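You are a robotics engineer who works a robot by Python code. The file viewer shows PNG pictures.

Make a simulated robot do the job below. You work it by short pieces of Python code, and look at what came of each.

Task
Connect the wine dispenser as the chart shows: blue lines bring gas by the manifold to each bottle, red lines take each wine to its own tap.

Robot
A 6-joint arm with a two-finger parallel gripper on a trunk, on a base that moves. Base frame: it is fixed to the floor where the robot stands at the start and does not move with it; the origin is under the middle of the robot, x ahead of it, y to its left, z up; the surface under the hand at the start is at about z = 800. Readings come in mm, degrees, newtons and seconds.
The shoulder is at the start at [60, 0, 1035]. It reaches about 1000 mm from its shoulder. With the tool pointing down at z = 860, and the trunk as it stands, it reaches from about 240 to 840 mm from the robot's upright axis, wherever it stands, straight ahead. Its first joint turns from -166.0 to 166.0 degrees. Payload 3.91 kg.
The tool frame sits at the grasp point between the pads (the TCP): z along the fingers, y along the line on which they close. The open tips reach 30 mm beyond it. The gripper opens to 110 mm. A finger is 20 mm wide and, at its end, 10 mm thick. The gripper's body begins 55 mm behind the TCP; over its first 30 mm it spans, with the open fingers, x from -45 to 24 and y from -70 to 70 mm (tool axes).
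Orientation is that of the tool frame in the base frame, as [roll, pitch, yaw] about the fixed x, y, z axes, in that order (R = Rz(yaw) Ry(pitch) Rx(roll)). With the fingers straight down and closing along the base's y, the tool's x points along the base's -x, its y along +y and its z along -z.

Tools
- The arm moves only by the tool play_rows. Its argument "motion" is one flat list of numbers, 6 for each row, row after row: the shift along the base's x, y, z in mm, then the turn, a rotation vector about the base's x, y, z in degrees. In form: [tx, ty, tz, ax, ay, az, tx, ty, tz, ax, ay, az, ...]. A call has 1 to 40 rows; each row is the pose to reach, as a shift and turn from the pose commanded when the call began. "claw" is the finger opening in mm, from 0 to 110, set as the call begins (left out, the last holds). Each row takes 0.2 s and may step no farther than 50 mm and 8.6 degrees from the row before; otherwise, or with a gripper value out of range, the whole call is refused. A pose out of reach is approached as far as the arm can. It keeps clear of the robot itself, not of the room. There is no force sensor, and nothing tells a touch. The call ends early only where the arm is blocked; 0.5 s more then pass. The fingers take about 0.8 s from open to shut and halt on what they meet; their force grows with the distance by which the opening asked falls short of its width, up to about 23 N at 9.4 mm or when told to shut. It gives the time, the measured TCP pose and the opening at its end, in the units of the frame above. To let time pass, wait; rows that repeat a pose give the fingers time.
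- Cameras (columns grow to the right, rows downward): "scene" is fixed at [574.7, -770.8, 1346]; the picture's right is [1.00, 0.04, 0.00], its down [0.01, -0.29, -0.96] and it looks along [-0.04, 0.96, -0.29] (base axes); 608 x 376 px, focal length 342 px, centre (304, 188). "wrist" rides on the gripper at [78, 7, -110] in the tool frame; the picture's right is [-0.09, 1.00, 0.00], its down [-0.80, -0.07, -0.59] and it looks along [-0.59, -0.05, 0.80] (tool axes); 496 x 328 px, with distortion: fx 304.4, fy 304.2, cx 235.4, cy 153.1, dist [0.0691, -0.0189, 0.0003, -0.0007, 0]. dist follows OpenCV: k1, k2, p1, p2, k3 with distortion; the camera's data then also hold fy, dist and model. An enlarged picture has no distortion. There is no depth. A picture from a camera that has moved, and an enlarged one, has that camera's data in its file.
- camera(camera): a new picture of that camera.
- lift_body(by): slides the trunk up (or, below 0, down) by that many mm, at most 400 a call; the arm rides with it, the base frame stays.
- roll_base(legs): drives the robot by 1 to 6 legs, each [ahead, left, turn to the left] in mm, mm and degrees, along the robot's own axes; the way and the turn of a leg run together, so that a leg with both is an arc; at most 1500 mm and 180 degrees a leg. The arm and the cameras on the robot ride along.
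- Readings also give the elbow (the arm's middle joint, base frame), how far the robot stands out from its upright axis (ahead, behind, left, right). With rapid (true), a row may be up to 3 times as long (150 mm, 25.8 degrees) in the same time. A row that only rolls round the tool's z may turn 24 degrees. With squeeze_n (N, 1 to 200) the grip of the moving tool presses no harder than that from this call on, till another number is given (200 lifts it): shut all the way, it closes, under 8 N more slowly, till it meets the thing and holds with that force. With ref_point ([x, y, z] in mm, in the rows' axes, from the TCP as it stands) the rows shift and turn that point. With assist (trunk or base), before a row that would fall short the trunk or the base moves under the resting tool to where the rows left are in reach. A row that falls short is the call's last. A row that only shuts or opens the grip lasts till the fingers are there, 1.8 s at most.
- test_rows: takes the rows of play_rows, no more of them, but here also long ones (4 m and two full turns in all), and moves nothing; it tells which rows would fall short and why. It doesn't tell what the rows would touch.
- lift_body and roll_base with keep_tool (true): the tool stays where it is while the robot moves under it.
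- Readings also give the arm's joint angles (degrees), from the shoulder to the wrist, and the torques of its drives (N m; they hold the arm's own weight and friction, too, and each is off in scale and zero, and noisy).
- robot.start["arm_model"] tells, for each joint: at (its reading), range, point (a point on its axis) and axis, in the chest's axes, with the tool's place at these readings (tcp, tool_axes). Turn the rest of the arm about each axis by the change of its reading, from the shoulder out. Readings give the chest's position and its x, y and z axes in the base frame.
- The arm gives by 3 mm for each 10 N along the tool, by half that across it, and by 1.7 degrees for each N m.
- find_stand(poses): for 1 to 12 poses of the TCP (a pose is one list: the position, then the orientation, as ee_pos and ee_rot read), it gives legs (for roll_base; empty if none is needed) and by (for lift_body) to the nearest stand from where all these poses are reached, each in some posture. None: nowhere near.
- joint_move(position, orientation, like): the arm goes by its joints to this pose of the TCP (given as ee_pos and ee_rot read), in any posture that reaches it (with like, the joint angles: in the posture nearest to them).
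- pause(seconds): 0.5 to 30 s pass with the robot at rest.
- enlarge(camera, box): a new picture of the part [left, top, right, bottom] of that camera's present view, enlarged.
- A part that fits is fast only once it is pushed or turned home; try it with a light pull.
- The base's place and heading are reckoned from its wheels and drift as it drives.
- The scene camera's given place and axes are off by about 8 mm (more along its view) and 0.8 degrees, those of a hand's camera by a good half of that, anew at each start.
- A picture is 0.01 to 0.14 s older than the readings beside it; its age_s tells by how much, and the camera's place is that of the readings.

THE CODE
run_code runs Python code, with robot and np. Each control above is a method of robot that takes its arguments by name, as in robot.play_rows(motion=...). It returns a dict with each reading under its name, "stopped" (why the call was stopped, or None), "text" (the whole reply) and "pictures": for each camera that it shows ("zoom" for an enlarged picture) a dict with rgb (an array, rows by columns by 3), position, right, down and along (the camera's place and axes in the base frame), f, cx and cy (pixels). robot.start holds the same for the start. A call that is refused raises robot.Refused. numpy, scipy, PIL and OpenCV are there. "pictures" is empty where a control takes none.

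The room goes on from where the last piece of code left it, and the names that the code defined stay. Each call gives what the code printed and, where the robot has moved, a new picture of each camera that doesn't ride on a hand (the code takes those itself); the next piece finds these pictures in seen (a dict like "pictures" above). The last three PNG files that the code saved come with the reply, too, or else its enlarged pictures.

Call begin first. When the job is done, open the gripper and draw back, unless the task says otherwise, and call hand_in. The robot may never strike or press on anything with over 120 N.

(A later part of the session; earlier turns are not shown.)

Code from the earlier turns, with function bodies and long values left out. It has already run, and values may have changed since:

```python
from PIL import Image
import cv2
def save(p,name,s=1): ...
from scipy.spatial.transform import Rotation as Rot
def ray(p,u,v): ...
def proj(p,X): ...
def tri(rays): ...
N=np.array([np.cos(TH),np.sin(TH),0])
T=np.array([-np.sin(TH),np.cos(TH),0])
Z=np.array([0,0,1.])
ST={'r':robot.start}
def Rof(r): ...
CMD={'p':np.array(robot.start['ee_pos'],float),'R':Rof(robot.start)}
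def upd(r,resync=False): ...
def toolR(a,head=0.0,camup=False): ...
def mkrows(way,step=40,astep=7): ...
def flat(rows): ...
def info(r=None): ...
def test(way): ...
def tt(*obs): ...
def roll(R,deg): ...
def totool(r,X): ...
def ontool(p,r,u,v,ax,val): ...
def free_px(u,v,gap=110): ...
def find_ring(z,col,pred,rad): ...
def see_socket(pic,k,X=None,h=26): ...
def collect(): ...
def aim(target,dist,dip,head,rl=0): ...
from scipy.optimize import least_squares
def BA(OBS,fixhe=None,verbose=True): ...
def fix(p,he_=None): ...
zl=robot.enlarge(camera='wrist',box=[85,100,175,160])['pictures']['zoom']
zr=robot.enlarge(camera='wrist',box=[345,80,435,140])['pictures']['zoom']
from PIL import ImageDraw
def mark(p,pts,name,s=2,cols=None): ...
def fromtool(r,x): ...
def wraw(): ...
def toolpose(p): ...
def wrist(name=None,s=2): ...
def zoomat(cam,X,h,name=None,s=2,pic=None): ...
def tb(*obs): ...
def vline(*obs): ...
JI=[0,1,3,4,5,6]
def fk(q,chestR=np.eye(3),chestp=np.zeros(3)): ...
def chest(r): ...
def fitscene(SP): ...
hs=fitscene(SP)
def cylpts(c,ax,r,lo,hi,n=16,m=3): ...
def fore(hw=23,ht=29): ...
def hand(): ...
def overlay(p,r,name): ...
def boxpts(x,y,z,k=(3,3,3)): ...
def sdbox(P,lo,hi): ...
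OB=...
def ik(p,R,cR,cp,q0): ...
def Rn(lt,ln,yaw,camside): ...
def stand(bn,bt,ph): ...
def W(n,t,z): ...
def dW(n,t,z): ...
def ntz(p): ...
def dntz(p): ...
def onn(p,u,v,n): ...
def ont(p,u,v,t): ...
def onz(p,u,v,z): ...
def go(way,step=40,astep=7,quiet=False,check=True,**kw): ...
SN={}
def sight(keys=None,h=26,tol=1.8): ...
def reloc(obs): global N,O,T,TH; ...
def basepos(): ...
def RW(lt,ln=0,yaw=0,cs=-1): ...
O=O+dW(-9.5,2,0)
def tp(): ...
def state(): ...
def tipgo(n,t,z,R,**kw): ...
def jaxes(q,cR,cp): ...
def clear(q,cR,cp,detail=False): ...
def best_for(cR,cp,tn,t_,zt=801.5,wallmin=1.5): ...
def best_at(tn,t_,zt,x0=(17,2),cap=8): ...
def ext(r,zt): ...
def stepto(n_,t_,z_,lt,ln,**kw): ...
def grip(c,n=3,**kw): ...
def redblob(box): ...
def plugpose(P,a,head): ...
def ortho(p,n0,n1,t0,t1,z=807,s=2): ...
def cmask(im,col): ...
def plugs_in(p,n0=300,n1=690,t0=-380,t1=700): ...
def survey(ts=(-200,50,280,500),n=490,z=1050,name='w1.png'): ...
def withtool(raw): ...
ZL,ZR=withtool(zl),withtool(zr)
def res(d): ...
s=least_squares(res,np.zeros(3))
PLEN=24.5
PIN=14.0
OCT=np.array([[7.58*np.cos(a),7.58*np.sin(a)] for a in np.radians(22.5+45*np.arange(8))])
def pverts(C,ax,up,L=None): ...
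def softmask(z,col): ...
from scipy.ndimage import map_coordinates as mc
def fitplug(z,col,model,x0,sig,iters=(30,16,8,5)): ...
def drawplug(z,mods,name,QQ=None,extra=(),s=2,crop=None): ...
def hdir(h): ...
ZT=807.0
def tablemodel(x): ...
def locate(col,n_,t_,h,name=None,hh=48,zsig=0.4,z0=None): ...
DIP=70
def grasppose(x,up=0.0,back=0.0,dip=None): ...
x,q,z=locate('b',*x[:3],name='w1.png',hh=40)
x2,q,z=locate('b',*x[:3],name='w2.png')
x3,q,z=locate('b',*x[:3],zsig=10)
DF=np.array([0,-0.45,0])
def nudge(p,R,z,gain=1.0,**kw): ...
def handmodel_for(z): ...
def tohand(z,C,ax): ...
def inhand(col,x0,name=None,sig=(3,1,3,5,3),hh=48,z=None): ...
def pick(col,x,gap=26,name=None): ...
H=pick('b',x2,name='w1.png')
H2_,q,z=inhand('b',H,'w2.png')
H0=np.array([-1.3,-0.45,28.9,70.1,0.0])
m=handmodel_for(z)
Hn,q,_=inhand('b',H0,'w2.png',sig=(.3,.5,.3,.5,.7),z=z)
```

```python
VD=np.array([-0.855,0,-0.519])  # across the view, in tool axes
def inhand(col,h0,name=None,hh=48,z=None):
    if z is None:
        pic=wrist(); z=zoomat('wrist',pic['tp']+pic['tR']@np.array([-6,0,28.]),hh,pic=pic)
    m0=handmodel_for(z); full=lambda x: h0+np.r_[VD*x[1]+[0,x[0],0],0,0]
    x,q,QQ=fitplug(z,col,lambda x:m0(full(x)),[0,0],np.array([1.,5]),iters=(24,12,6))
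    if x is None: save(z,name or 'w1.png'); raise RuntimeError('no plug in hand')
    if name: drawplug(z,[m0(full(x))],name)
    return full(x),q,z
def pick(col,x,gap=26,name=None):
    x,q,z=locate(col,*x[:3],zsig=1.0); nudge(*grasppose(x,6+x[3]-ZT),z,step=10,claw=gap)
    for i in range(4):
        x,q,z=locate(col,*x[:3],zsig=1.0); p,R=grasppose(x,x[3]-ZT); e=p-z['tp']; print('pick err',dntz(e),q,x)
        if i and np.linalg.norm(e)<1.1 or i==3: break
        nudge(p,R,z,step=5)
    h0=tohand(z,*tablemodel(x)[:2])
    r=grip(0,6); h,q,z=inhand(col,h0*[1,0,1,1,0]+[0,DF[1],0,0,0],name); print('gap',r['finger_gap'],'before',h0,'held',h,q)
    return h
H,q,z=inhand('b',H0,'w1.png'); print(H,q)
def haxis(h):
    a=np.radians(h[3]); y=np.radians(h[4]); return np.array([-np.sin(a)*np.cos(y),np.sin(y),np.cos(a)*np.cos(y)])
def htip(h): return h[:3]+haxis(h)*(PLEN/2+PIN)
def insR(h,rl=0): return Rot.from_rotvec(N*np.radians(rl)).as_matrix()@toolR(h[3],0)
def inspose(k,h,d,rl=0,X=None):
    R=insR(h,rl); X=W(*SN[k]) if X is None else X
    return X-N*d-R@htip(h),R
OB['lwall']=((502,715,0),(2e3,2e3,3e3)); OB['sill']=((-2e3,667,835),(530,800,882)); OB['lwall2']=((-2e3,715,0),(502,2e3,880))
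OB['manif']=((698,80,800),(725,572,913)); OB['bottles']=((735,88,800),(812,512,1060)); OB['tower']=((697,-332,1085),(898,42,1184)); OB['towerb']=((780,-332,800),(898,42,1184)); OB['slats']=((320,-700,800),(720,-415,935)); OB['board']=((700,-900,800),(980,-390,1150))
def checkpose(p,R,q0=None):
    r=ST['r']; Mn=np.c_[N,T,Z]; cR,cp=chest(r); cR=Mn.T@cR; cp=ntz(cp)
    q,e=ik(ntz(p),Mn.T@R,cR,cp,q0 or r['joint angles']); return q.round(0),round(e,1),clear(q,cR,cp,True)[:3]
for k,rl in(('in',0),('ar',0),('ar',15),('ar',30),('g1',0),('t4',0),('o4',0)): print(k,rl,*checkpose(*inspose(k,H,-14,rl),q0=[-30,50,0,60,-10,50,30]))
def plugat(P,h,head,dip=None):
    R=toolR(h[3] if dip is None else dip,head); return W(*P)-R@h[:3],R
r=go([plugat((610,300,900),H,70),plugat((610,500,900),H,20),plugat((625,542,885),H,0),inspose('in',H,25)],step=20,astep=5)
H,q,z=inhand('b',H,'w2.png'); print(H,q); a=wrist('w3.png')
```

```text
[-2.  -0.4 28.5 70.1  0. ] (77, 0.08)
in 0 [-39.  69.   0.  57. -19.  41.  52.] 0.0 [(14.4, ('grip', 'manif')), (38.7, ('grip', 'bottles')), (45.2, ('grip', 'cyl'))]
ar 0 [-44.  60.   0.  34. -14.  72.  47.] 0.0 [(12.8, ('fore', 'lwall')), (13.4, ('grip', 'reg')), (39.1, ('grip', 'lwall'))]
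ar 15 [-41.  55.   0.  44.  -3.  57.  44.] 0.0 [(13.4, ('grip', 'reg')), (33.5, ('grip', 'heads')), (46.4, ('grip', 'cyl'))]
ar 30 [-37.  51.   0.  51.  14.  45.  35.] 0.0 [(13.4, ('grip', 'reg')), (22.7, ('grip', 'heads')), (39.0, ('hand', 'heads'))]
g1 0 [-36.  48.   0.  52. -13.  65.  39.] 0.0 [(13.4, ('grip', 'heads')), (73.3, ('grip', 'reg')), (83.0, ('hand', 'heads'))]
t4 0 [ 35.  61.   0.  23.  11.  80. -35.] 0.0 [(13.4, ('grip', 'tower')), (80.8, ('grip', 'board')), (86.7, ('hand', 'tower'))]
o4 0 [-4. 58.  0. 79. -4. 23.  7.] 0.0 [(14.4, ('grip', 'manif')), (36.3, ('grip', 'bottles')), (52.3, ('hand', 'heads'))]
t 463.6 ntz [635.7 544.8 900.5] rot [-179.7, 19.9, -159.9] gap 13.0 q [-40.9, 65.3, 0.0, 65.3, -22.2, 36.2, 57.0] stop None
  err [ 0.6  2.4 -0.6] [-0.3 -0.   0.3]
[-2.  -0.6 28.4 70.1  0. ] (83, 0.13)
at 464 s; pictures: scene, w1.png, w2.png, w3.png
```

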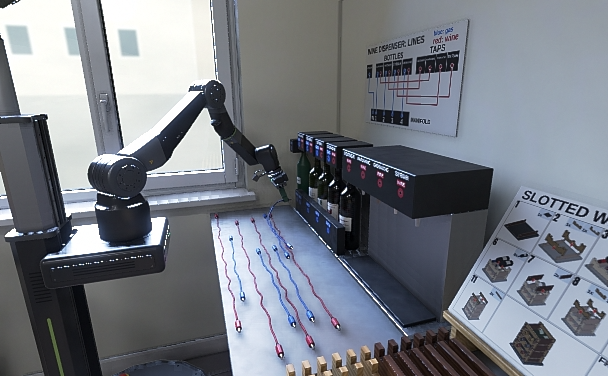

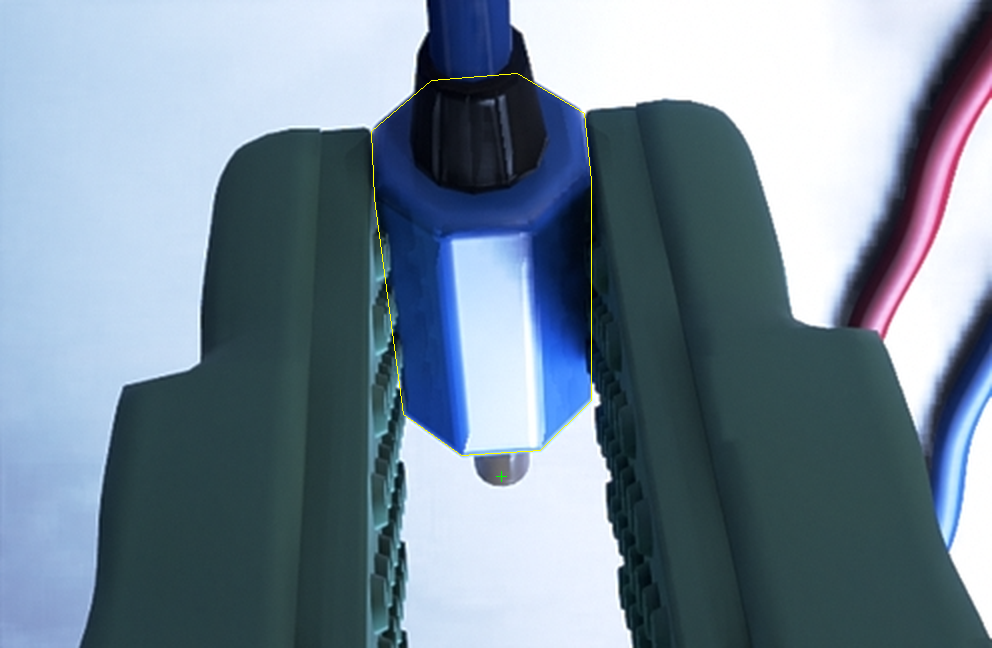

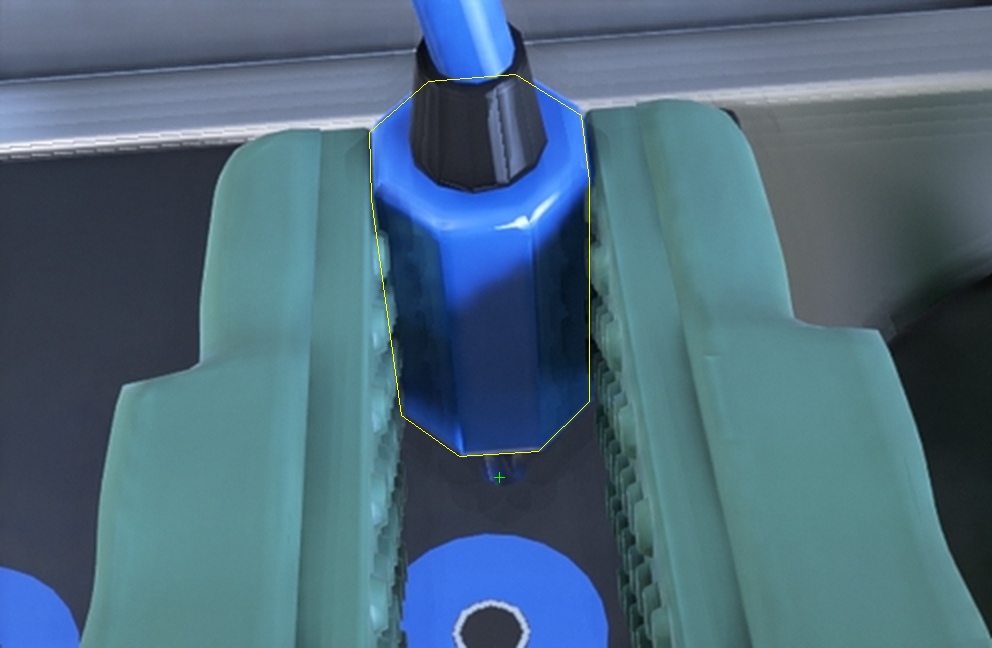

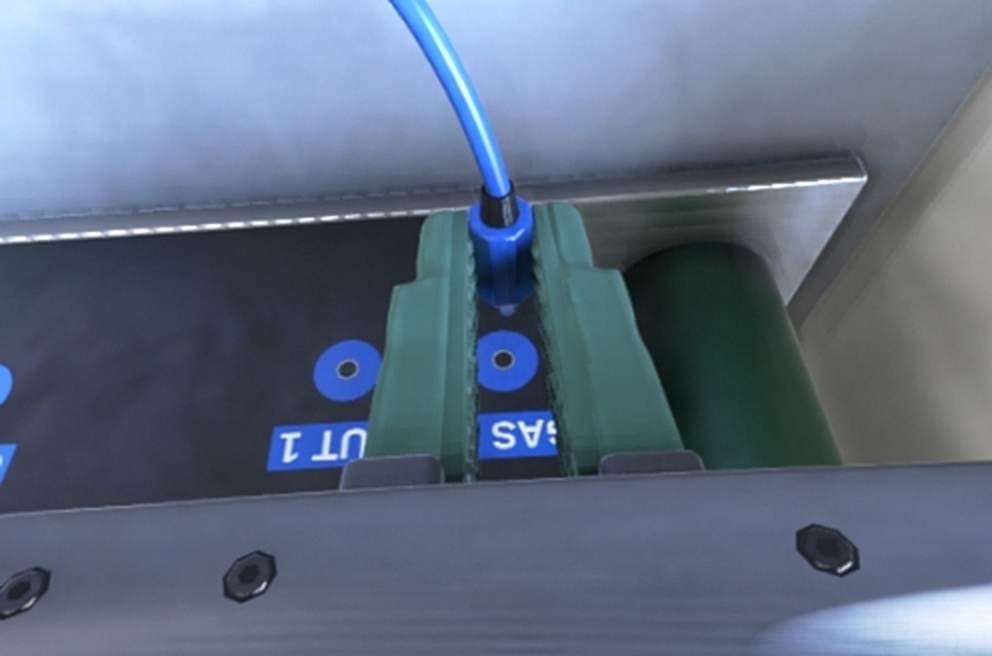

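```python
def fithole(z,col,X0,rads=(5,2.5,1.2,0.8)):
    sm,green=softmask(z,col); r0=3.3 if col=='b' else 4.9; x=np.array([0,0,r0]); ang=np.radians(np.arange(0,360,5))
    U=np.cos(ang)[:,None]*T+np.sin(ang)[:,None]*Z
    # coarse search by template: coloured outside the rim, not coloured inside
    best=None
    for dt in np.arange(-6,6.1,.75):
        for dz in np.arange(-6,6.1,.75):
            c=X0+dt*T+dz*Z; a=proj(z,c+U[::3]*(r0+1.0)); b=proj(z,c+U[::3]*(r0-0.8))
            sc=mc(sm,a.T[::-1],order=1,cval=0).mean()-mc(sm,b.T[::-1],order=1,cval=0).mean()
            if best is None or sc>best[0]: best=(sc,dt,dz)
    x[:2]=best[1:]
    for rad in (1.5,0.8,0.5):
        c=X0+x[0]*T+x[1]*Z; rs=np.arange(x[2]-rad,x[2]+rad,.04); P=[]
        for u in U:
            uv=proj(z,c+rs[:,None]*u); v=mc(sm,uv.T[::-1],order=1,cval=-1); k=np.nonzero((v[:-1]<=0)&(v[1:]>0))[0]
            if len(k): k=k[np.argmin(np.abs(rs[k]-x[2]))]; q=c+rs[k]*u-X0; P.append([q@T,q@Z])
        P=np.array(P)
        if len(P)<12: return None,best[0],0
        x=least_squares(lambda x:np.r_[(np.hypot(*(P-x[:2]).T)-x[2])/0.1,(x[2]-r0)/0.2],x,loss='cauchy').x
    good=int((np.abs(np.hypot(*(P-x[:2]).T)-x[2])<0.2).sum())
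    return X0+x[0]*T+x[1]*Z,round(float(x[2]),2),good
def look(k,h,name=None):
    col='r' if k[0] in 'tw' else 'b'; pic=wrist(); z=zoomat('wrist',pic['tp']+pic['tR']@(htip(h)+[-2,0,0]),42,pic=pic); X0=W(*SN[k])
    Xh,rr,good=fithole(z,col,X0)
    tip=z['tp']+z['tR']@htip(h)
    if Xh is None: X=X0
    else:
        d=Xh-z['position']; d/=np.linalg.norm(d); X=z['position']+d*((X0-z['position'])@d)
    if name: drawplug(z,[handmodel_for(z)(h)],name,extra=[X])
    return dntz(X-tip),rr,good,z,dntz(X-X0)
def align(k,h,d,tol=0.35,n=6,name=None):
    for i in range(n):
        e,rr,good,z,off=look(k,h,name); print('  e',e.round(2).tolist(),'r',rr,good,'off',off)
        if good<15: raise RuntimeError('hole not seen')
        if max(abs(e[1]),abs(e[2]))<tol and abs(e[0]-d)<1.5: return e
        if i<n-1: go((CMD['p']+dW(e[0]-d if abs(e[0]-d)>1 else 0,e[1],e[2])*(1 if i<2 else 0.8),None),step=6,quiet=True,check=False)
    return e
e=align('in',H,12,tol=0.8); e=align('in',H,4,name='w1.png')
def sidelook(k,name,h=14,s=1.5):
    S=robot.camera(camera='scene')['pictures']['scene']; X=W(*SN[k])-N*15; u,v=proj(fix(S,hs),X); w=h*608/376
    z=robot.enlarge(camera='scene',box=[int(u-w),int(v-h),int(u+w),int(v+h)])['pictures']['zoom']; z['rgb']=(255*(z['rgb']/255.)**0.7).astype(np.uint8); save(z,name,s); return fix(z,hs)
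zs=sidelook('in','w2.png',h=19)
```

```text
e [23.61, -1.62, 1.27] r 3.22 72 off [ 0.1 -0.1  0.2]
  e [12.12, 0.67, 0.13] r 3.24 72 off [-0.6 -0.6 -1. ]
  e [12.12, 0.66, 0.13] r 3.24 72 off [-0.6 -0.6 -1. ]
  e [5.7, -0.03, -0.49] r 3.23 60 off [-0.1  0.3 -0.1]
  e [4.57, -0.3, -0.96] r 3.22 54 off [0.4 0.8 0.6]
  e [3.75, -0.17, 0.3] r 3.23 58 off [-0.1 -0.  -0.1]
at 467 s; pictures: scene, w1.png, w2.png
```

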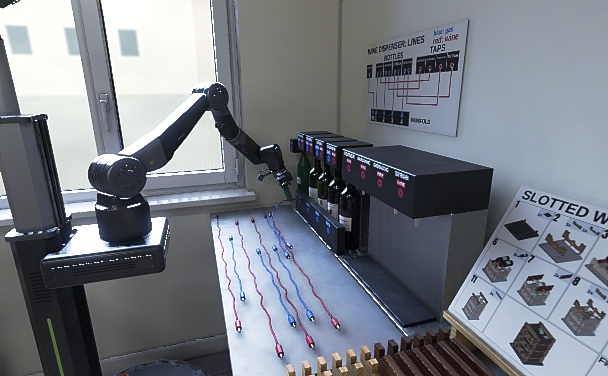

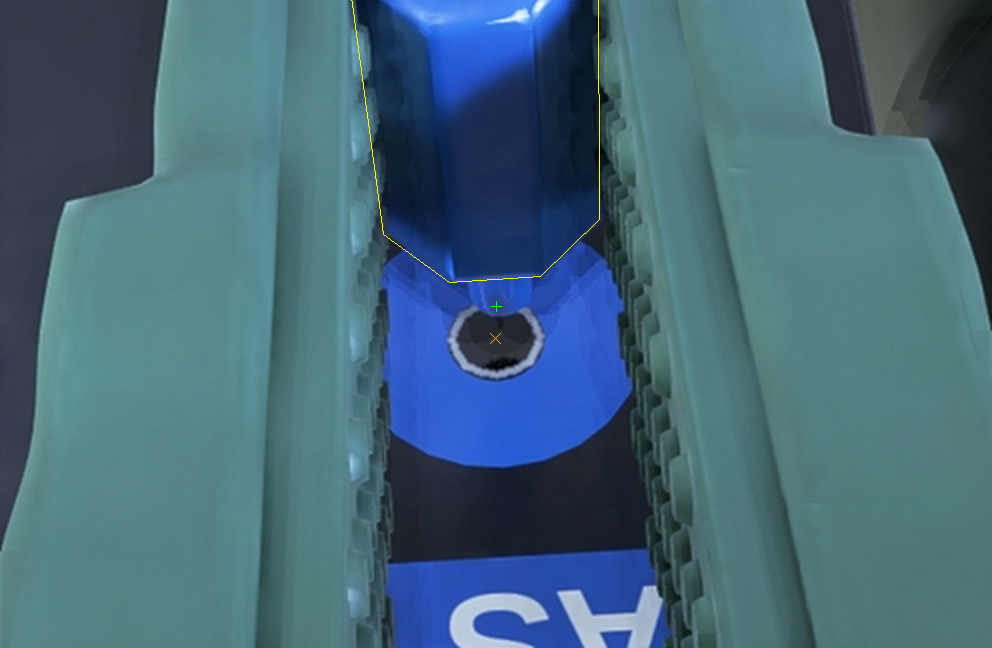

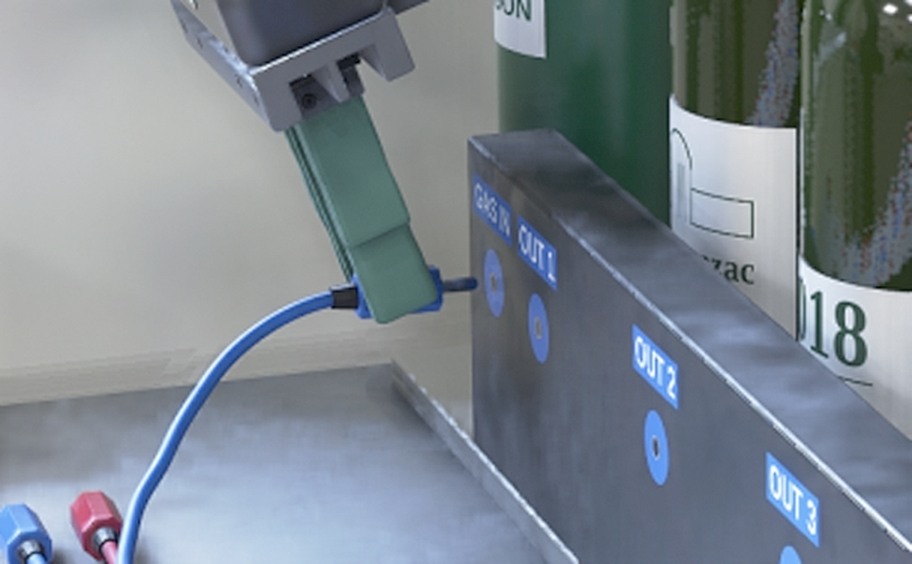

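```python
TSIG=np.array([.35,.4,.35,.13,.08,.05])
def force(r,tau0,P):
    cR,cp=chest(r); ax,f=jaxes(r['joint angles'],cR,cp); P=P+f['tool'][1]-np.array(r['ee_pos'])
    Jm=np.array([np.cross(a,P-p) for a,p in ax])/1000; d=np.array(r['joint torques'])[JI]-tau0
    return dntz(np.linalg.lstsq(Jm/TSIG[:,None],-d/TSIG,rcond=None)[0])
def tare(n=3):
    t=[]
    for i in range(n): r=robot.play_rows(motion=[0.]*6); upd(r); t.append(np.array(r['joint torques'])[JI])
    return np.mean(t,0)
def pushlog(k,h,tau0,steps,fmax=18):
    for s in steps:
        r=go((CMD['p']+N*s,None),step=3,quiet=True,check=False); p=wrist(); tip=p['tp']+p['tR']@htip(h); F=force(r,tau0,tip)
        print('cmd',round(float(dntz(CMD['p']+CMD['R']@htip(h)-W(*SN[k]))[0]),1),'tip',dntz(tip-W(*SN[k])),'F',F,r['finger_gap'])
        if s>0 and F[0]<-fmax: break
    return F
tau0=tare(); F=pushlog('in',H,tau0,[1.5]*9,fmax=8)
e,rr,good,z,off=look('in',H,'w1.png'); zs=sidelook('in','w2.png',h=19)
```

```text
cmd -2.1 tip [-2.6  0.4  0.6] F [-0.3 -0.1  0.4] 13.0
cmd -0.6 tip [ 0.  -0.4  0.4] F [-0.3  0.2  0.2] 13.0
cmd 0.9 tip [ 1.7 -0.3 -0.3] F [0.  0.3 0. ] 13.0
cmd 2.4 tip [ 1.4  0.4 -0.9] F [-0.1  0.2  0. ] 13.0
cmd 3.9 tip [ 3.  -0.3 -0. ] F [-1.6  1.5 -0.8] 13.0
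cmd 5.4 tip [ 5.2 -1.4  0.3] F [-2.6  1.3 -0.1] 13.0
cmd 6.9 tip [ 5.3 -0.9 -0.9] F [-3.5  2.  -1.4] 13.0
cmd 8.4 tip [ 5.6 -0.2 -0.3] F [-5.2  2.5 -1.4] 13.0
cmd 9.9 tip [ 8.4 -0.4 -0.9] F [-4.5  2.4  0.4] 13.0
at 473 s; pictures: scene, w1.png, w2.png
```

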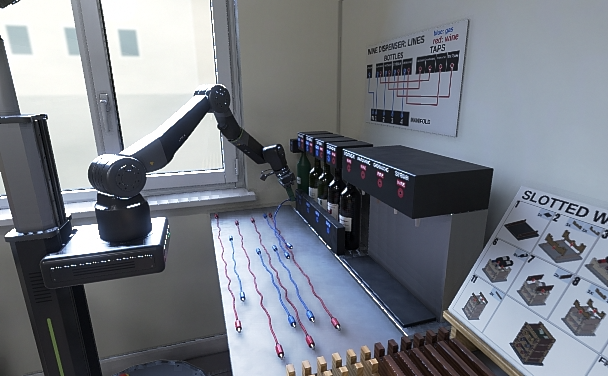

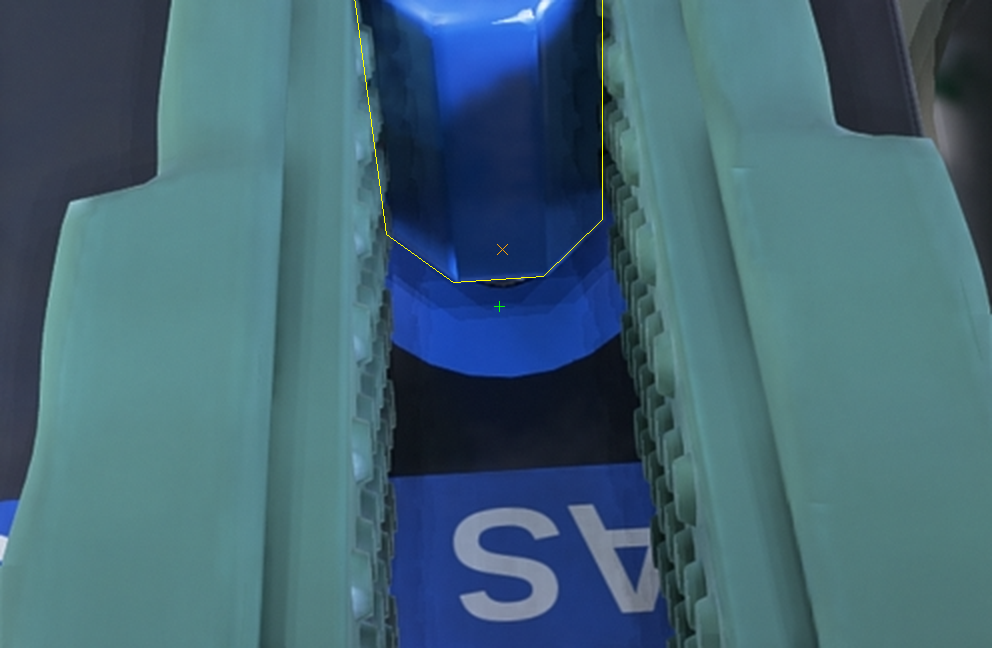

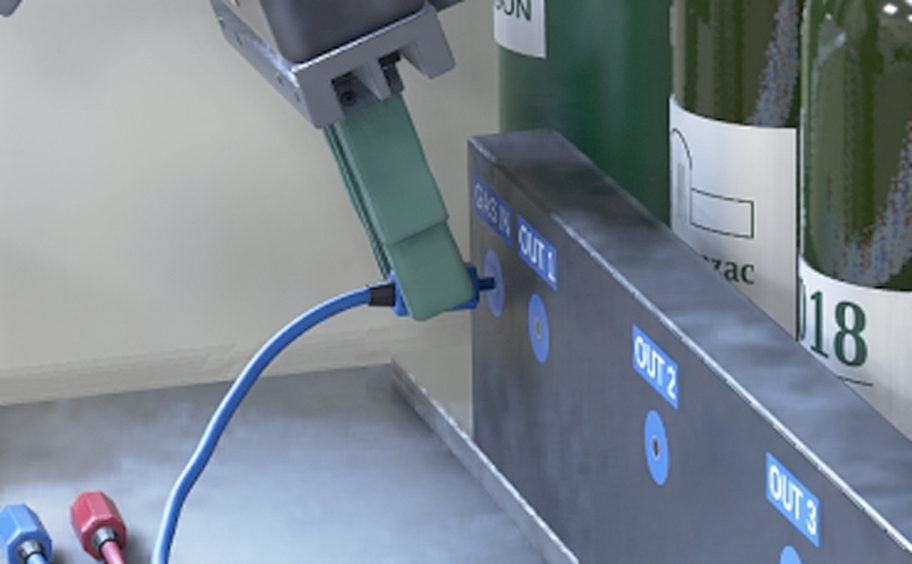

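```python
RING=11.1
def depth(k,h,name=None):
    col='r' if k[0] in 'tw' else 'b'; pic=wrist(); z=zoomat('wrist',pic['tp']+pic['tR']@(htip(h)+[-2,0,0]),42,pic=pic)
    im=cv2.GaussianBlur(z['rgb'].astype(np.float32),(0,0),1.0); c=(im[...,0]-im[...,1]) if col=='r' else (im[...,2]-im[...,0])
    tip=z['tp']+z['tR']@htip(h); ds=np.arange(-12,17,.05); up=np.cross(N,z['tR'][:,1]); up*=np.sign(up[2]); sd=np.cross(N,up); prof=0
    for a in np.radians([-15,-8,0,8,15]):
        uv=proj(z,tip-ds[:,None]*N+RING*(np.cos(a)*up+np.sin(a)*sd)); prof=prof+mc(c,uv.T[::-1],order=1)
    d0=dntz(tip-W(*SN[k]))[0]; g=np.gradient(prof); g[np.abs(ds-d0)>5]=0; d=ds[np.argmax(g)]
    if name: drawplug(z,[handmodel_for(z)(h)],name,extra=[tip-d*N+RING*up])
    return round(float(d),1),z
def pushlog(k,h,tau0,steps,fmax=18):
    for s in steps:
        r=go((CMD['p']+N*s,None),step=3,quiet=True,check=False); d,p=depth(k,h); tip=p['tp']+p['tR']@htip(h); F=force(r,tau0,tip)
        print('cmd',round(float(dntz(CMD['p']+CMD['R']@htip(h)-W(*SN[k]))[0]),1),'tip',dntz(tip-W(*SN[k])),'depth',d,'F',F,r['finger_gap'])
        if s>0 and F[0]<-fmax: break
    return F,d
print(depth('in',H)[0])
pushlog('in',H,tau0,[1.0]*12,fmax=17)
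depth('in',H,'w1.png'); zs=sidelook('in','w2.png',h=19)
```

```text
8.6
cmd 10.9 tip [8.3 0.1 0.1] depth 8.9 F [-5.8  2.2 -1. ] 13.0
cmd 11.9 tip [8.8 0.1 0.1] depth 9.6 F [-7.7  2.6  0.6] 13.0
cmd 12.9 tip [8.9 0.1 0.1] depth 9.4 F [-7.1  2.1  0. ] 13.0
cmd 13.9 tip [10.   0.7 -1. ] depth 9.8 F [-9.   0.7  1.3] 13.0
cmd 14.9 tip [10.4  0.6 -1. ] depth 10.3 F [-11.3   1.1   1.8] 13.0
cmd 15.9 tip [11.3  0.1  0.8] depth 10.5 F [-12.3  -1.3   1.9] 13.0
cmd 16.9 tip [14.   0.8 -1.1] depth 13.4 F [-10.6   1.2   1.1] 12.9
cmd 17.9 tip [13.8  0.4 -1.8] depth 14.2 F [-10.1   0.8   0.9] 12.9
cmd 18.9 tip [13.9  0.7 -1. ] depth 14.8 F [-9.9  2.8 -1.9] 12.9
cmd 19.9 tip [13.8  0.6 -0.9] depth 14.9 F [-12.8   2.4   1.1] 12.9
cmd 20.9 tip [14.4 -0.2 -0.5] depth 14.9 F [-15.1   1.5   1. ] 12.9
cmd 21.9 tip [14.5 -0.2 -0.5] depth 14.9 F [-14.5   1.2   0.5] 12.9
at 478 s; pictures: scene, w1.png, w2.png
```

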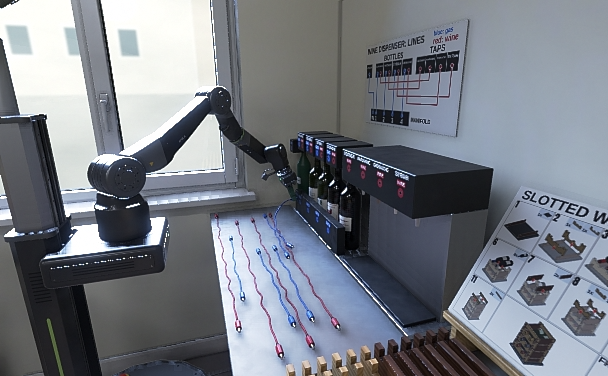

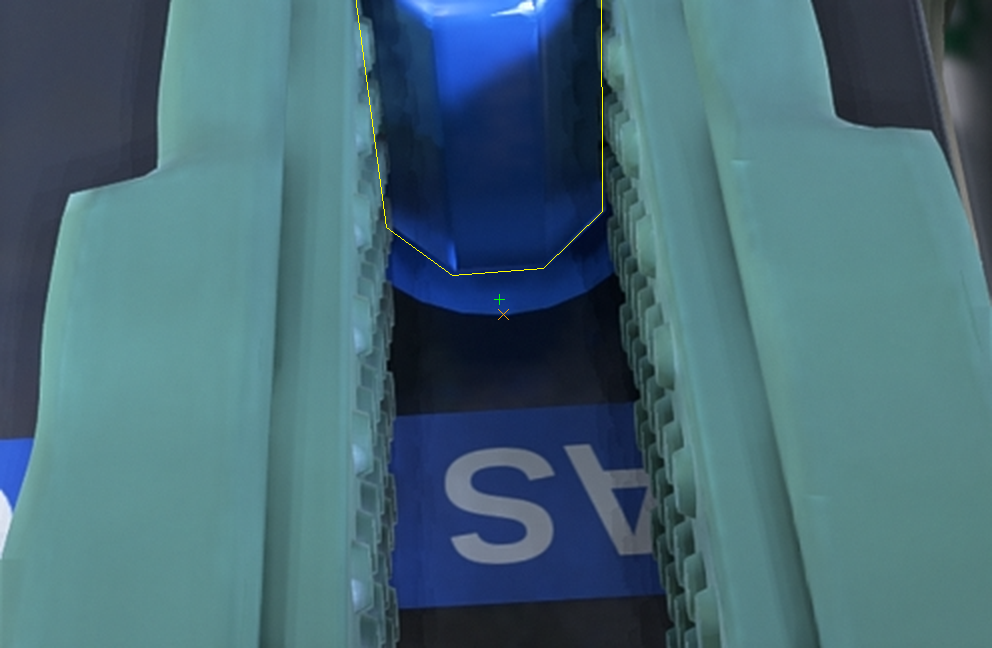

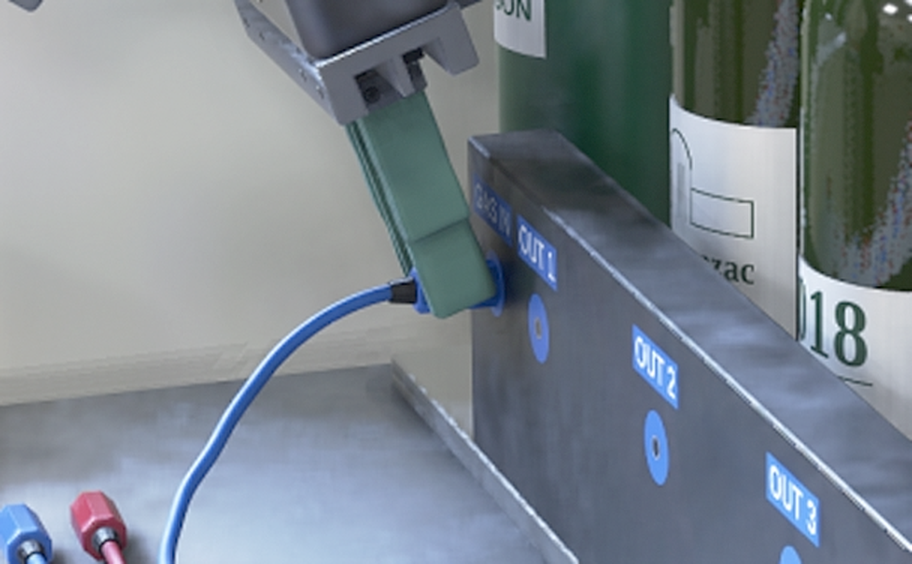

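```python
for s in [-3,-2,-2,-1.5,-1.5,-1,-1,-1]:
    F,d=pushlog('in',H,tau0,[s])
    if F[0]>4.5 or d<13.5: break
```

```text
cmd 18.9 tip [14.5  0.8 -0.2] depth 15.0 F [-8.9  1.9 -0.5] 12.9
cmd 16.9 tip [14.5  0.7 -1.1] depth 15.0 F [-2.7  3.3 -0.3] 12.9
cmd 14.9 tip [14.6  1.  -0.6] depth 15.0 F [ 1.7  3.2 -1.1] 12.9
cmd 13.4 tip [14.6  1.  -0.7] depth 15.1 F [ 6.7  3.5 -3.3] 12.9
at 480 s; pictures: scene, 1072_zoom.png, 1075_zoom.png, 1078_zoom.png
```

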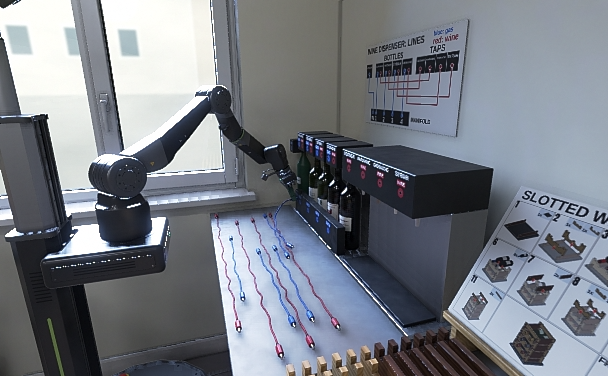

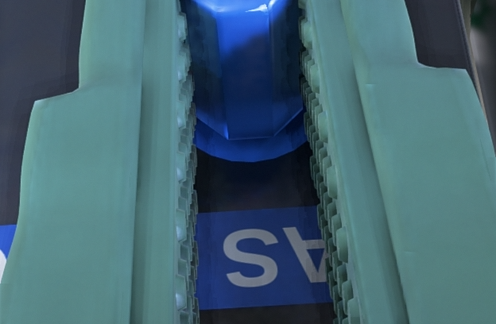

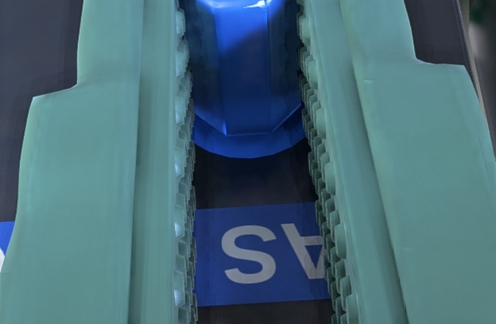

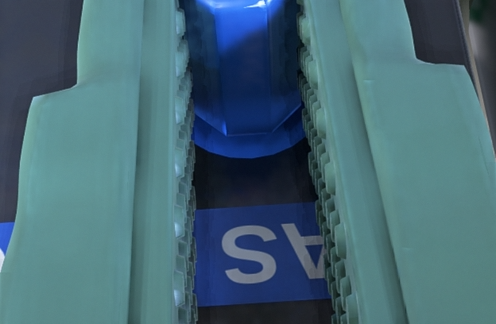

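```python
def release():
    grip(25,4); go((CMD['p']-CMD['R'][:,2]*45-N*3,None),step=12,quiet=True)
def plugs_in(p,n0=300,n1=690,t0=-380,t1=700):
    im=ortho(p,n0,n1,t0,t1); out=[]
    for col in 'rb':
        m=cmask(im,col).astype(np.uint8); m=cv2.morphologyEx(m,cv2.MORPH_CLOSE,np.ones((3,3),np.uint8))
        mo=cv2.morphologyEx(m,cv2.MORPH_OPEN,cv2.getStructuringElement(cv2.MORPH_ELLIPSE,(21,21)))
        k,lab,st,ce=cv2.connectedComponentsWithStats(mo)
        for i in range(1,k):
            if not 850<st[i,4]<2600: continue
            ys,xs=np.nonzero(lab==i); w,v=np.linalg.eigh(np.cov(xs,ys)); d=v[:,1]
            def cab(sg):
                return np.mean([m[int(np.clip(ce[i][1]+sg*d[1]*a+b*d[0],0,im.shape[0]-1)),int(np.clip(ce[i][0]+sg*d[0]*a-b*d[1],0,im.shape[1]-1))] for a in range(52,72,2) for b in range(-10,11,2)])
            if cab(1)>cab(-1): d=-d
            out.append((col,round(float(n1-ce[i][1]/2),1),round(float(t1-ce[i][0]/2),1),round(float(np.degrees(np.arctan2(-d[0],-d[1]))),1)))
    return out,im
go((CMD['p']+N*2,None),quiet=True); release()
go([(W(590,500,1020),toolR(75,0))],quiet=True)
def topview(n_,t_,name='w1.png',z=1050,claw=110,head=0):
    go((W(n_,t_,z),toolR(108,head)),quiet=True,claw=claw); p=wrist(); pl,im=plugs_in(p)
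    j=int((700-t_)*2); save(im[:,max(0,j-520):j+520],name,0.8); print(sorted(pl,key=lambda c:(c[0],c[1]))); return pl
pl=topview(540,300)
```

```text
[('b', 456.6, 199.3, 89.3), ('b', 516.6, 206.6, 89.2), ('b', 544.3, 135.3, -96.9), ('b', 548.7, 551.3, 87.9), ('b', 556.0, 374.5, 87.0), ('b', 574.3, 208.9, -66.5), ('r', 573.5, 555.2, 87.3)]
at 486 s; pictures: scene, w1.png
```

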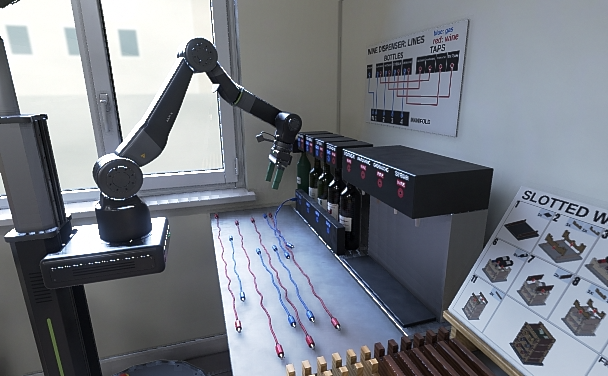

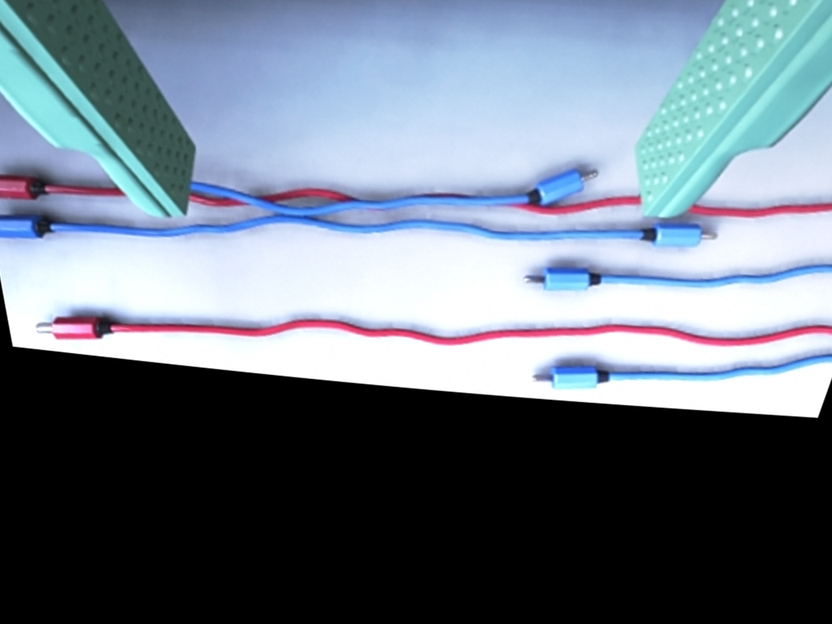

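```python
x=np.array([574.3,208.9,-66.5,807])
go([(W(560,250,1000),toolR(90,-30)),grasppose(x,40,dip=86)],claw=24,quiet=True)
x,q,z=locate('b',*x[:3],name='w1.png',hh=60,zsig=2); print(x,q)
```

```text
[571.6 214.2 -68.3 810.7] (86, 0.04)
at 488 s; pictures: scene, w1.png
```

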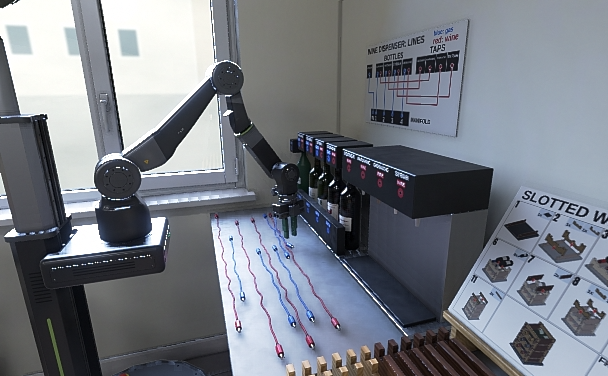

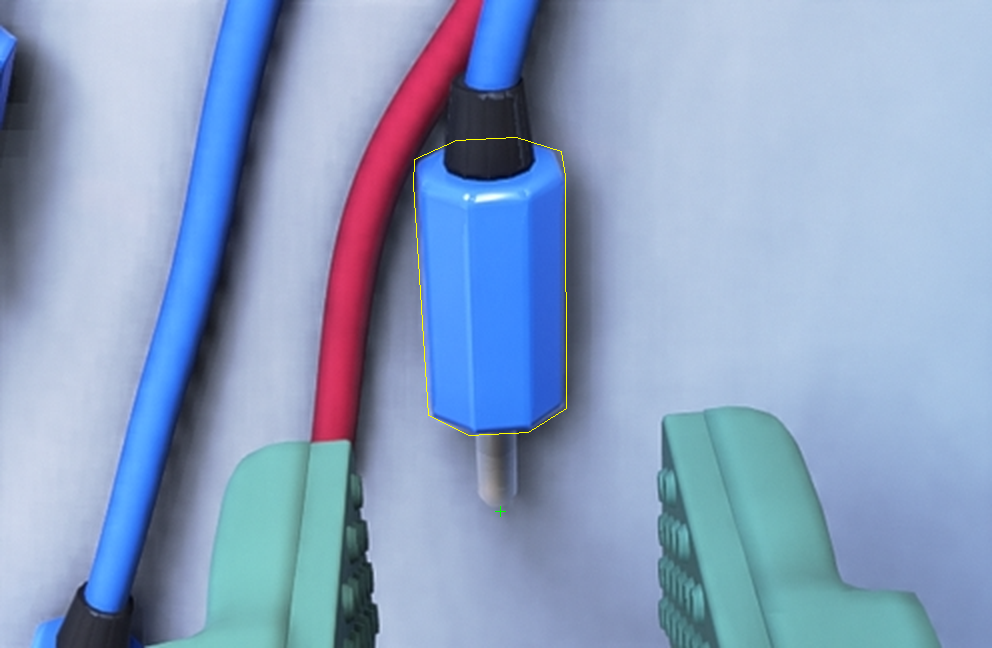

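```python
def shift_plug(col,x,to,head,zt=806.8,gap=22):
    x,q,z=locate(col,*x[:3],zsig=0.2); x[3]=ZT
    nudge(*grasppose(x,zt+6-(ZT-2),dip=89),z,step=10,claw=gap)
    x,q,z=locate(col,*x[:3],zsig=0.2); nudge(*grasppose(x,zt-(ZT-2),dip=89),z,step=4)
    r=grip(0,6); print('gap',r['finger_gap'],tp()[0]); off=CMD['p']-grasppose(x,zt-(ZT-2),dip=89)[0]
    y=np.array([*to,head,ZT]); p,R=grasppose(y,zt-(ZT-2)+0.5,dip=89); p=p+off
    go([(CMD['p']+Z*18,None),(p+Z*18,R),(p,R)],step=12,astep=4,quiet=True); grip(26,4); go((CMD['p']+Z*30,None),step=15,quiet=True); return y
y=shift_plug('b',x,(612,225),-80)
go(grasppose(y,25),quiet=True); x,q,z=locate('b',*y[:3],name='w1.png',zsig=2); print(x,q)
```

```text
gap 12.9 [571.7 214.1 837.7]
[611.8 225.2 -76.1 808.2] (103, 0.04)
at 498 s; pictures: scene, w1.png
```

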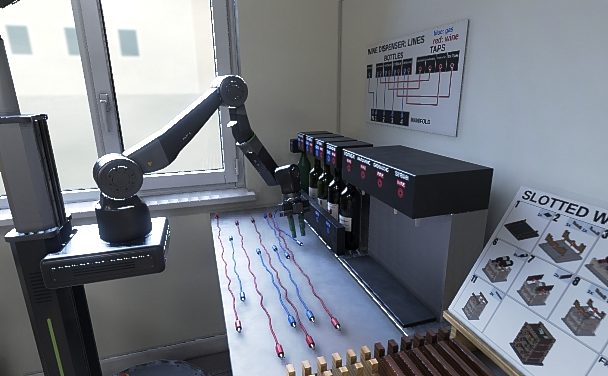

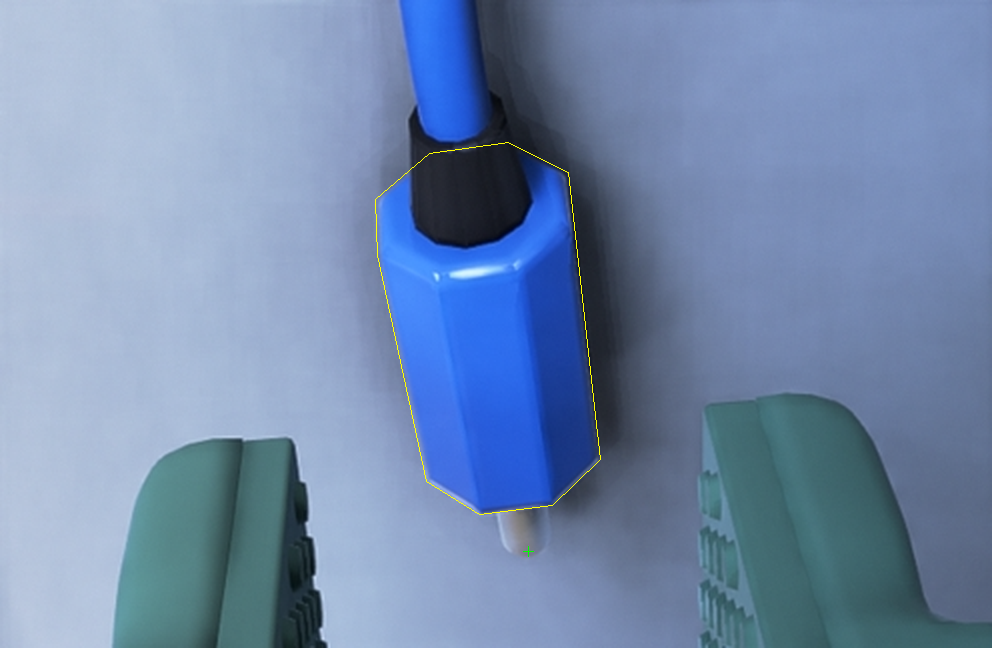

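```python
def locate(col,n_,t_,h,name=None,hh=48,zsig=0.4,z0=None):
    z=zoomat('wrist',W(n_,t_,ZT),hh)
    x,q,QQ=fitplug(z,col,tablemodel,[n_,t_,h,ZT],np.array([10,10,10,5]))
    if x is None:
        save(z,name or 'w1.png'); raise RuntimeError('no plug')
    zf=ZT+(0.35 if zsig>0.3 else 0)*np.clip(x[3]-ZT,-3,3); C=W(x[0],x[1],x[3]); o=z['position']; C=ntz(o+(C-o)*(zf+O[2]-o[2])/(C[2]-o[2])); q=(*q,round(float(x[3]),1)); x=np.array([C[0],C[1],x[2],zf])
    if name: drawplug(z,[tablemodel(x)],name)
    return x,q,z
def pick(col,x,gap=26,name=None):
    x,q,z=locate(col,*x[:3]); nudge(*grasppose(x,6+x[3]-ZT),z,step=10,claw=gap)
    for i in range(4):
        x,q,z=locate(col,*x[:3]); p,R=grasppose(x,x[3]-ZT); e=p-z['tp']
        if i and np.linalg.norm(e)<1.1 or i==3: break
        nudge(p,R,z,step=5)
    h0=tohand(z,*tablemodel(x)[:2]); print('pick err',dntz(e),q,x)
    r=grip(0,6); h,q,z=inhand(col,h0*[1,0,1,1,0]+[0,DF[1],0,0,0],name); print('gap',r['finger_gap'],'before',h0,'held',h,q)
    return h
H=pick('b',x,name='w1.png')
r=go([(CMD['p']+Z*25,None),plugat((600,310,910),H,-70),plugat((590,430,1020),H,-40),plugat((610,560,1090),H,-5),inspose('ar',H,25,10)],step=18,astep=4)
H1,q,z=inhand('b',H); print(H1,q)
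e=align('ar',H,12,tol=0.8); e=align('ar',H,4,name='w2.png'); zs=sidelook('ar','w3.png',h=19)
```

```text
pick err [ 0.6 -0.5 -0.9] (108, 0.03, 807.7) [611.8 222.7 -76.  807.2]
gap 13.0 before [-0.9  0.2 29.2 70.   0.1] held [-0.9 -0.5 29.3 70.   0. ] (94, 0.12)
t 509.9 ntz [ 633.7  614.  1126.7] rot [169.5, 19.6, -164.0] gap 13.0 q [-43.8, 50.8, 0.0, 51.1, -8.2, 57.1, 48.8] stop None
  err [-2.2 -0.2 -1.2] [-0.1  0.1 -0.1]
[-0.9 -0.3 29.2 70.   0. ] (101, 0.09)
  e [26.69, 4.88, -0.05] r 3.35 72 off [-1.3  3.5 -1.6]
  e [10.24, -0.7, 1.12] r 3.3 72 off [-0.8  3.9 -0.6]
  e [12.66, -0.63, -0.24] r 3.31 72 off [-1.   3.4 -1.1]
  e [12.66, -0.63, -0.25] r 3.31 72 off [-1.   3.4 -1.1]
  e [5.42, -0.42, -0.25] r 3.3 61 off [-0.2  3.4  0.2]
  e [3.07, 0.67, 0.51] r 3.3 57 off [-1.   2.6 -1. ]
  e [2.26, 0.42, -0.37] r 3.29 52 off [-1.   5.2 -0.6]
  e [3.38, -0.23, 0.1] r 3.3 56 off [-1.3  5.  -1.2]
at 513 s; pictures: scene, w1.png, w2.png, w3.png
```

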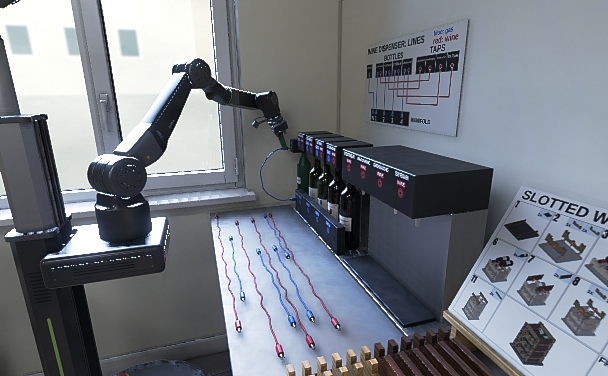

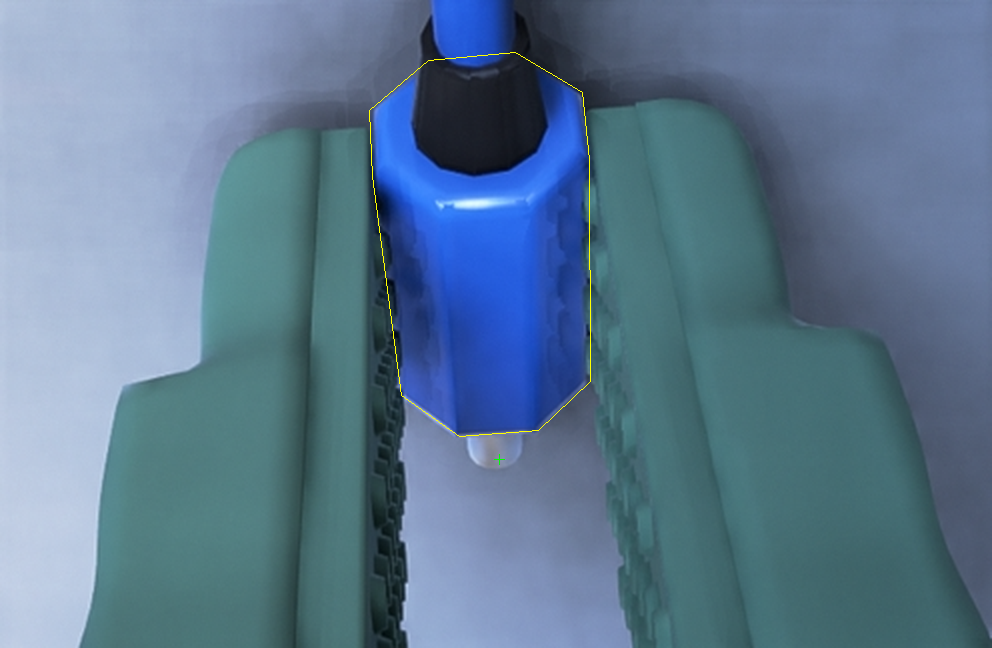

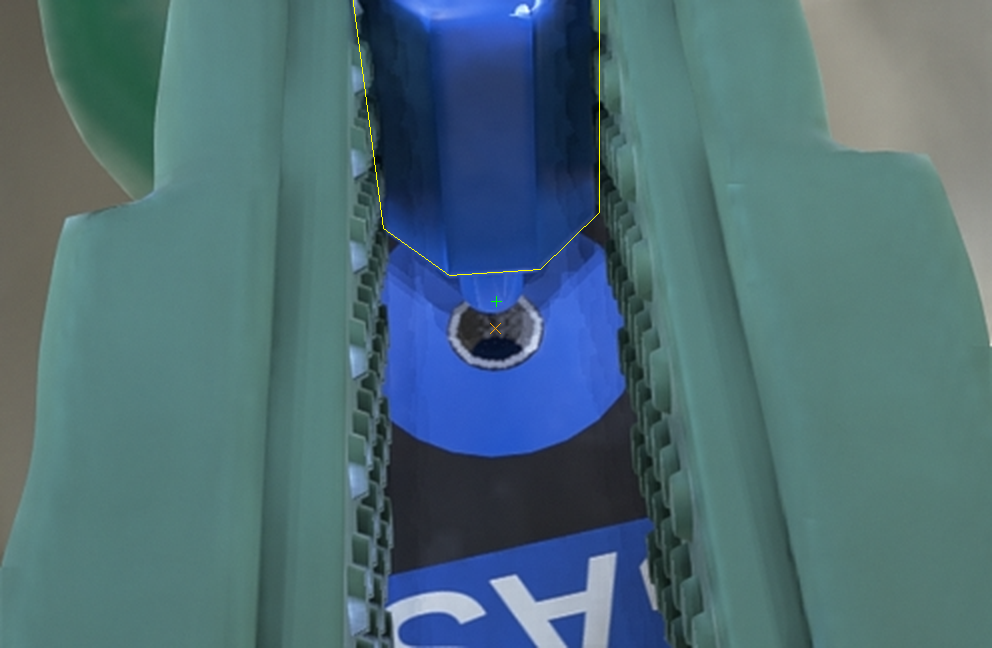

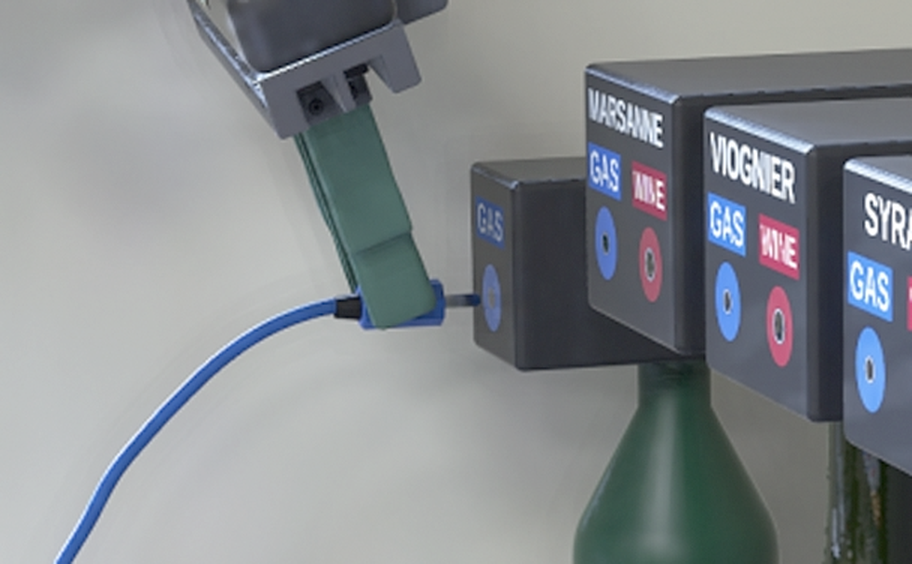

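```python
SN['ar']=np.array([698,622,1100.5])
def pstep(k,h,tau0,s,lat=(0,0)):
    r=go((CMD['p']+dW(s,*lat),None),step=3,quiet=True,check=False); d,p=depth(k,h); tip=p['tp']+p['tR']@htip(h)
    return force(r,tau0,tip),d,dntz(tip-W(*SN[k]))[0]
def insert(k,h,fmax=24):
    tau0=tare(); log=[]; F=np.zeros(3); dprev=-9; ok=False
    for i in range(26):
        lat=np.clip(F[1:]*0.12,-.4,.4)*(np.abs(F[1:])>2) if dprev>3 else (0,0)
        F,d,dp=pstep(k,h,tau0,1.5,lat); log.append((d,round(float(-F[0]),1)))
        if d<2.5 and F[0]<-6.5: print(log); print('MISSED',F); go((CMD['p']-N*8,None),quiet=True); return False
        if d>12.8 and dp>12 and abs(d-dprev)<0.25 and F[0]<-15: ok=True; break
        if F[0]<-fmax: break
        dprev=d
    print('push',log,'F',F)
    if not ok: print('NOT HOME'); return False
    dh=d; log=[]
    for i in range(10):
        F,d,dp=pstep(k,h,tau0,-2.5 if F[0]<-5 else -1.2); log.append((d,round(float(F[0]),1)))
        if F[0]>4.5 or d<dh-1: break
    print('pull',log)
    if d<dh-0.8: print('CAME OUT'); return False
    F,d,dp=pstep(k,h,tau0,2.0); return True
ok=insert('ar',H); zs=sidelook('ar','w1.png',h=19,s=1)
if ok: release(); zs=sidelook('ar','w2.png',h=45,s=1.5)
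```

```text
push [(-1.3, -0.2), (-1.1, -0.3), (0.5, -0.2), (3.3, 0.7), (4.6, 2.1), (5.2, 3.9), (7.4, 3.6), (7.9, 3.4), (8.6, 6.4), (8.7, 7.3), (9.6, 9.7), (10.0, 11.3), (10.4, 12.7), (13.8, 10.7), (14.4, 12.5), (14.5, 15.6)] F [-15.6  -2.4  -0.8]
pull [(14.6, -12.3), (14.5, -5.7), (14.6, -1.8), (14.6, 1.4), (14.6, 3.4), (14.8, 6.2)]
at 527 s; pictures: scene, w1.png, w2.png
```

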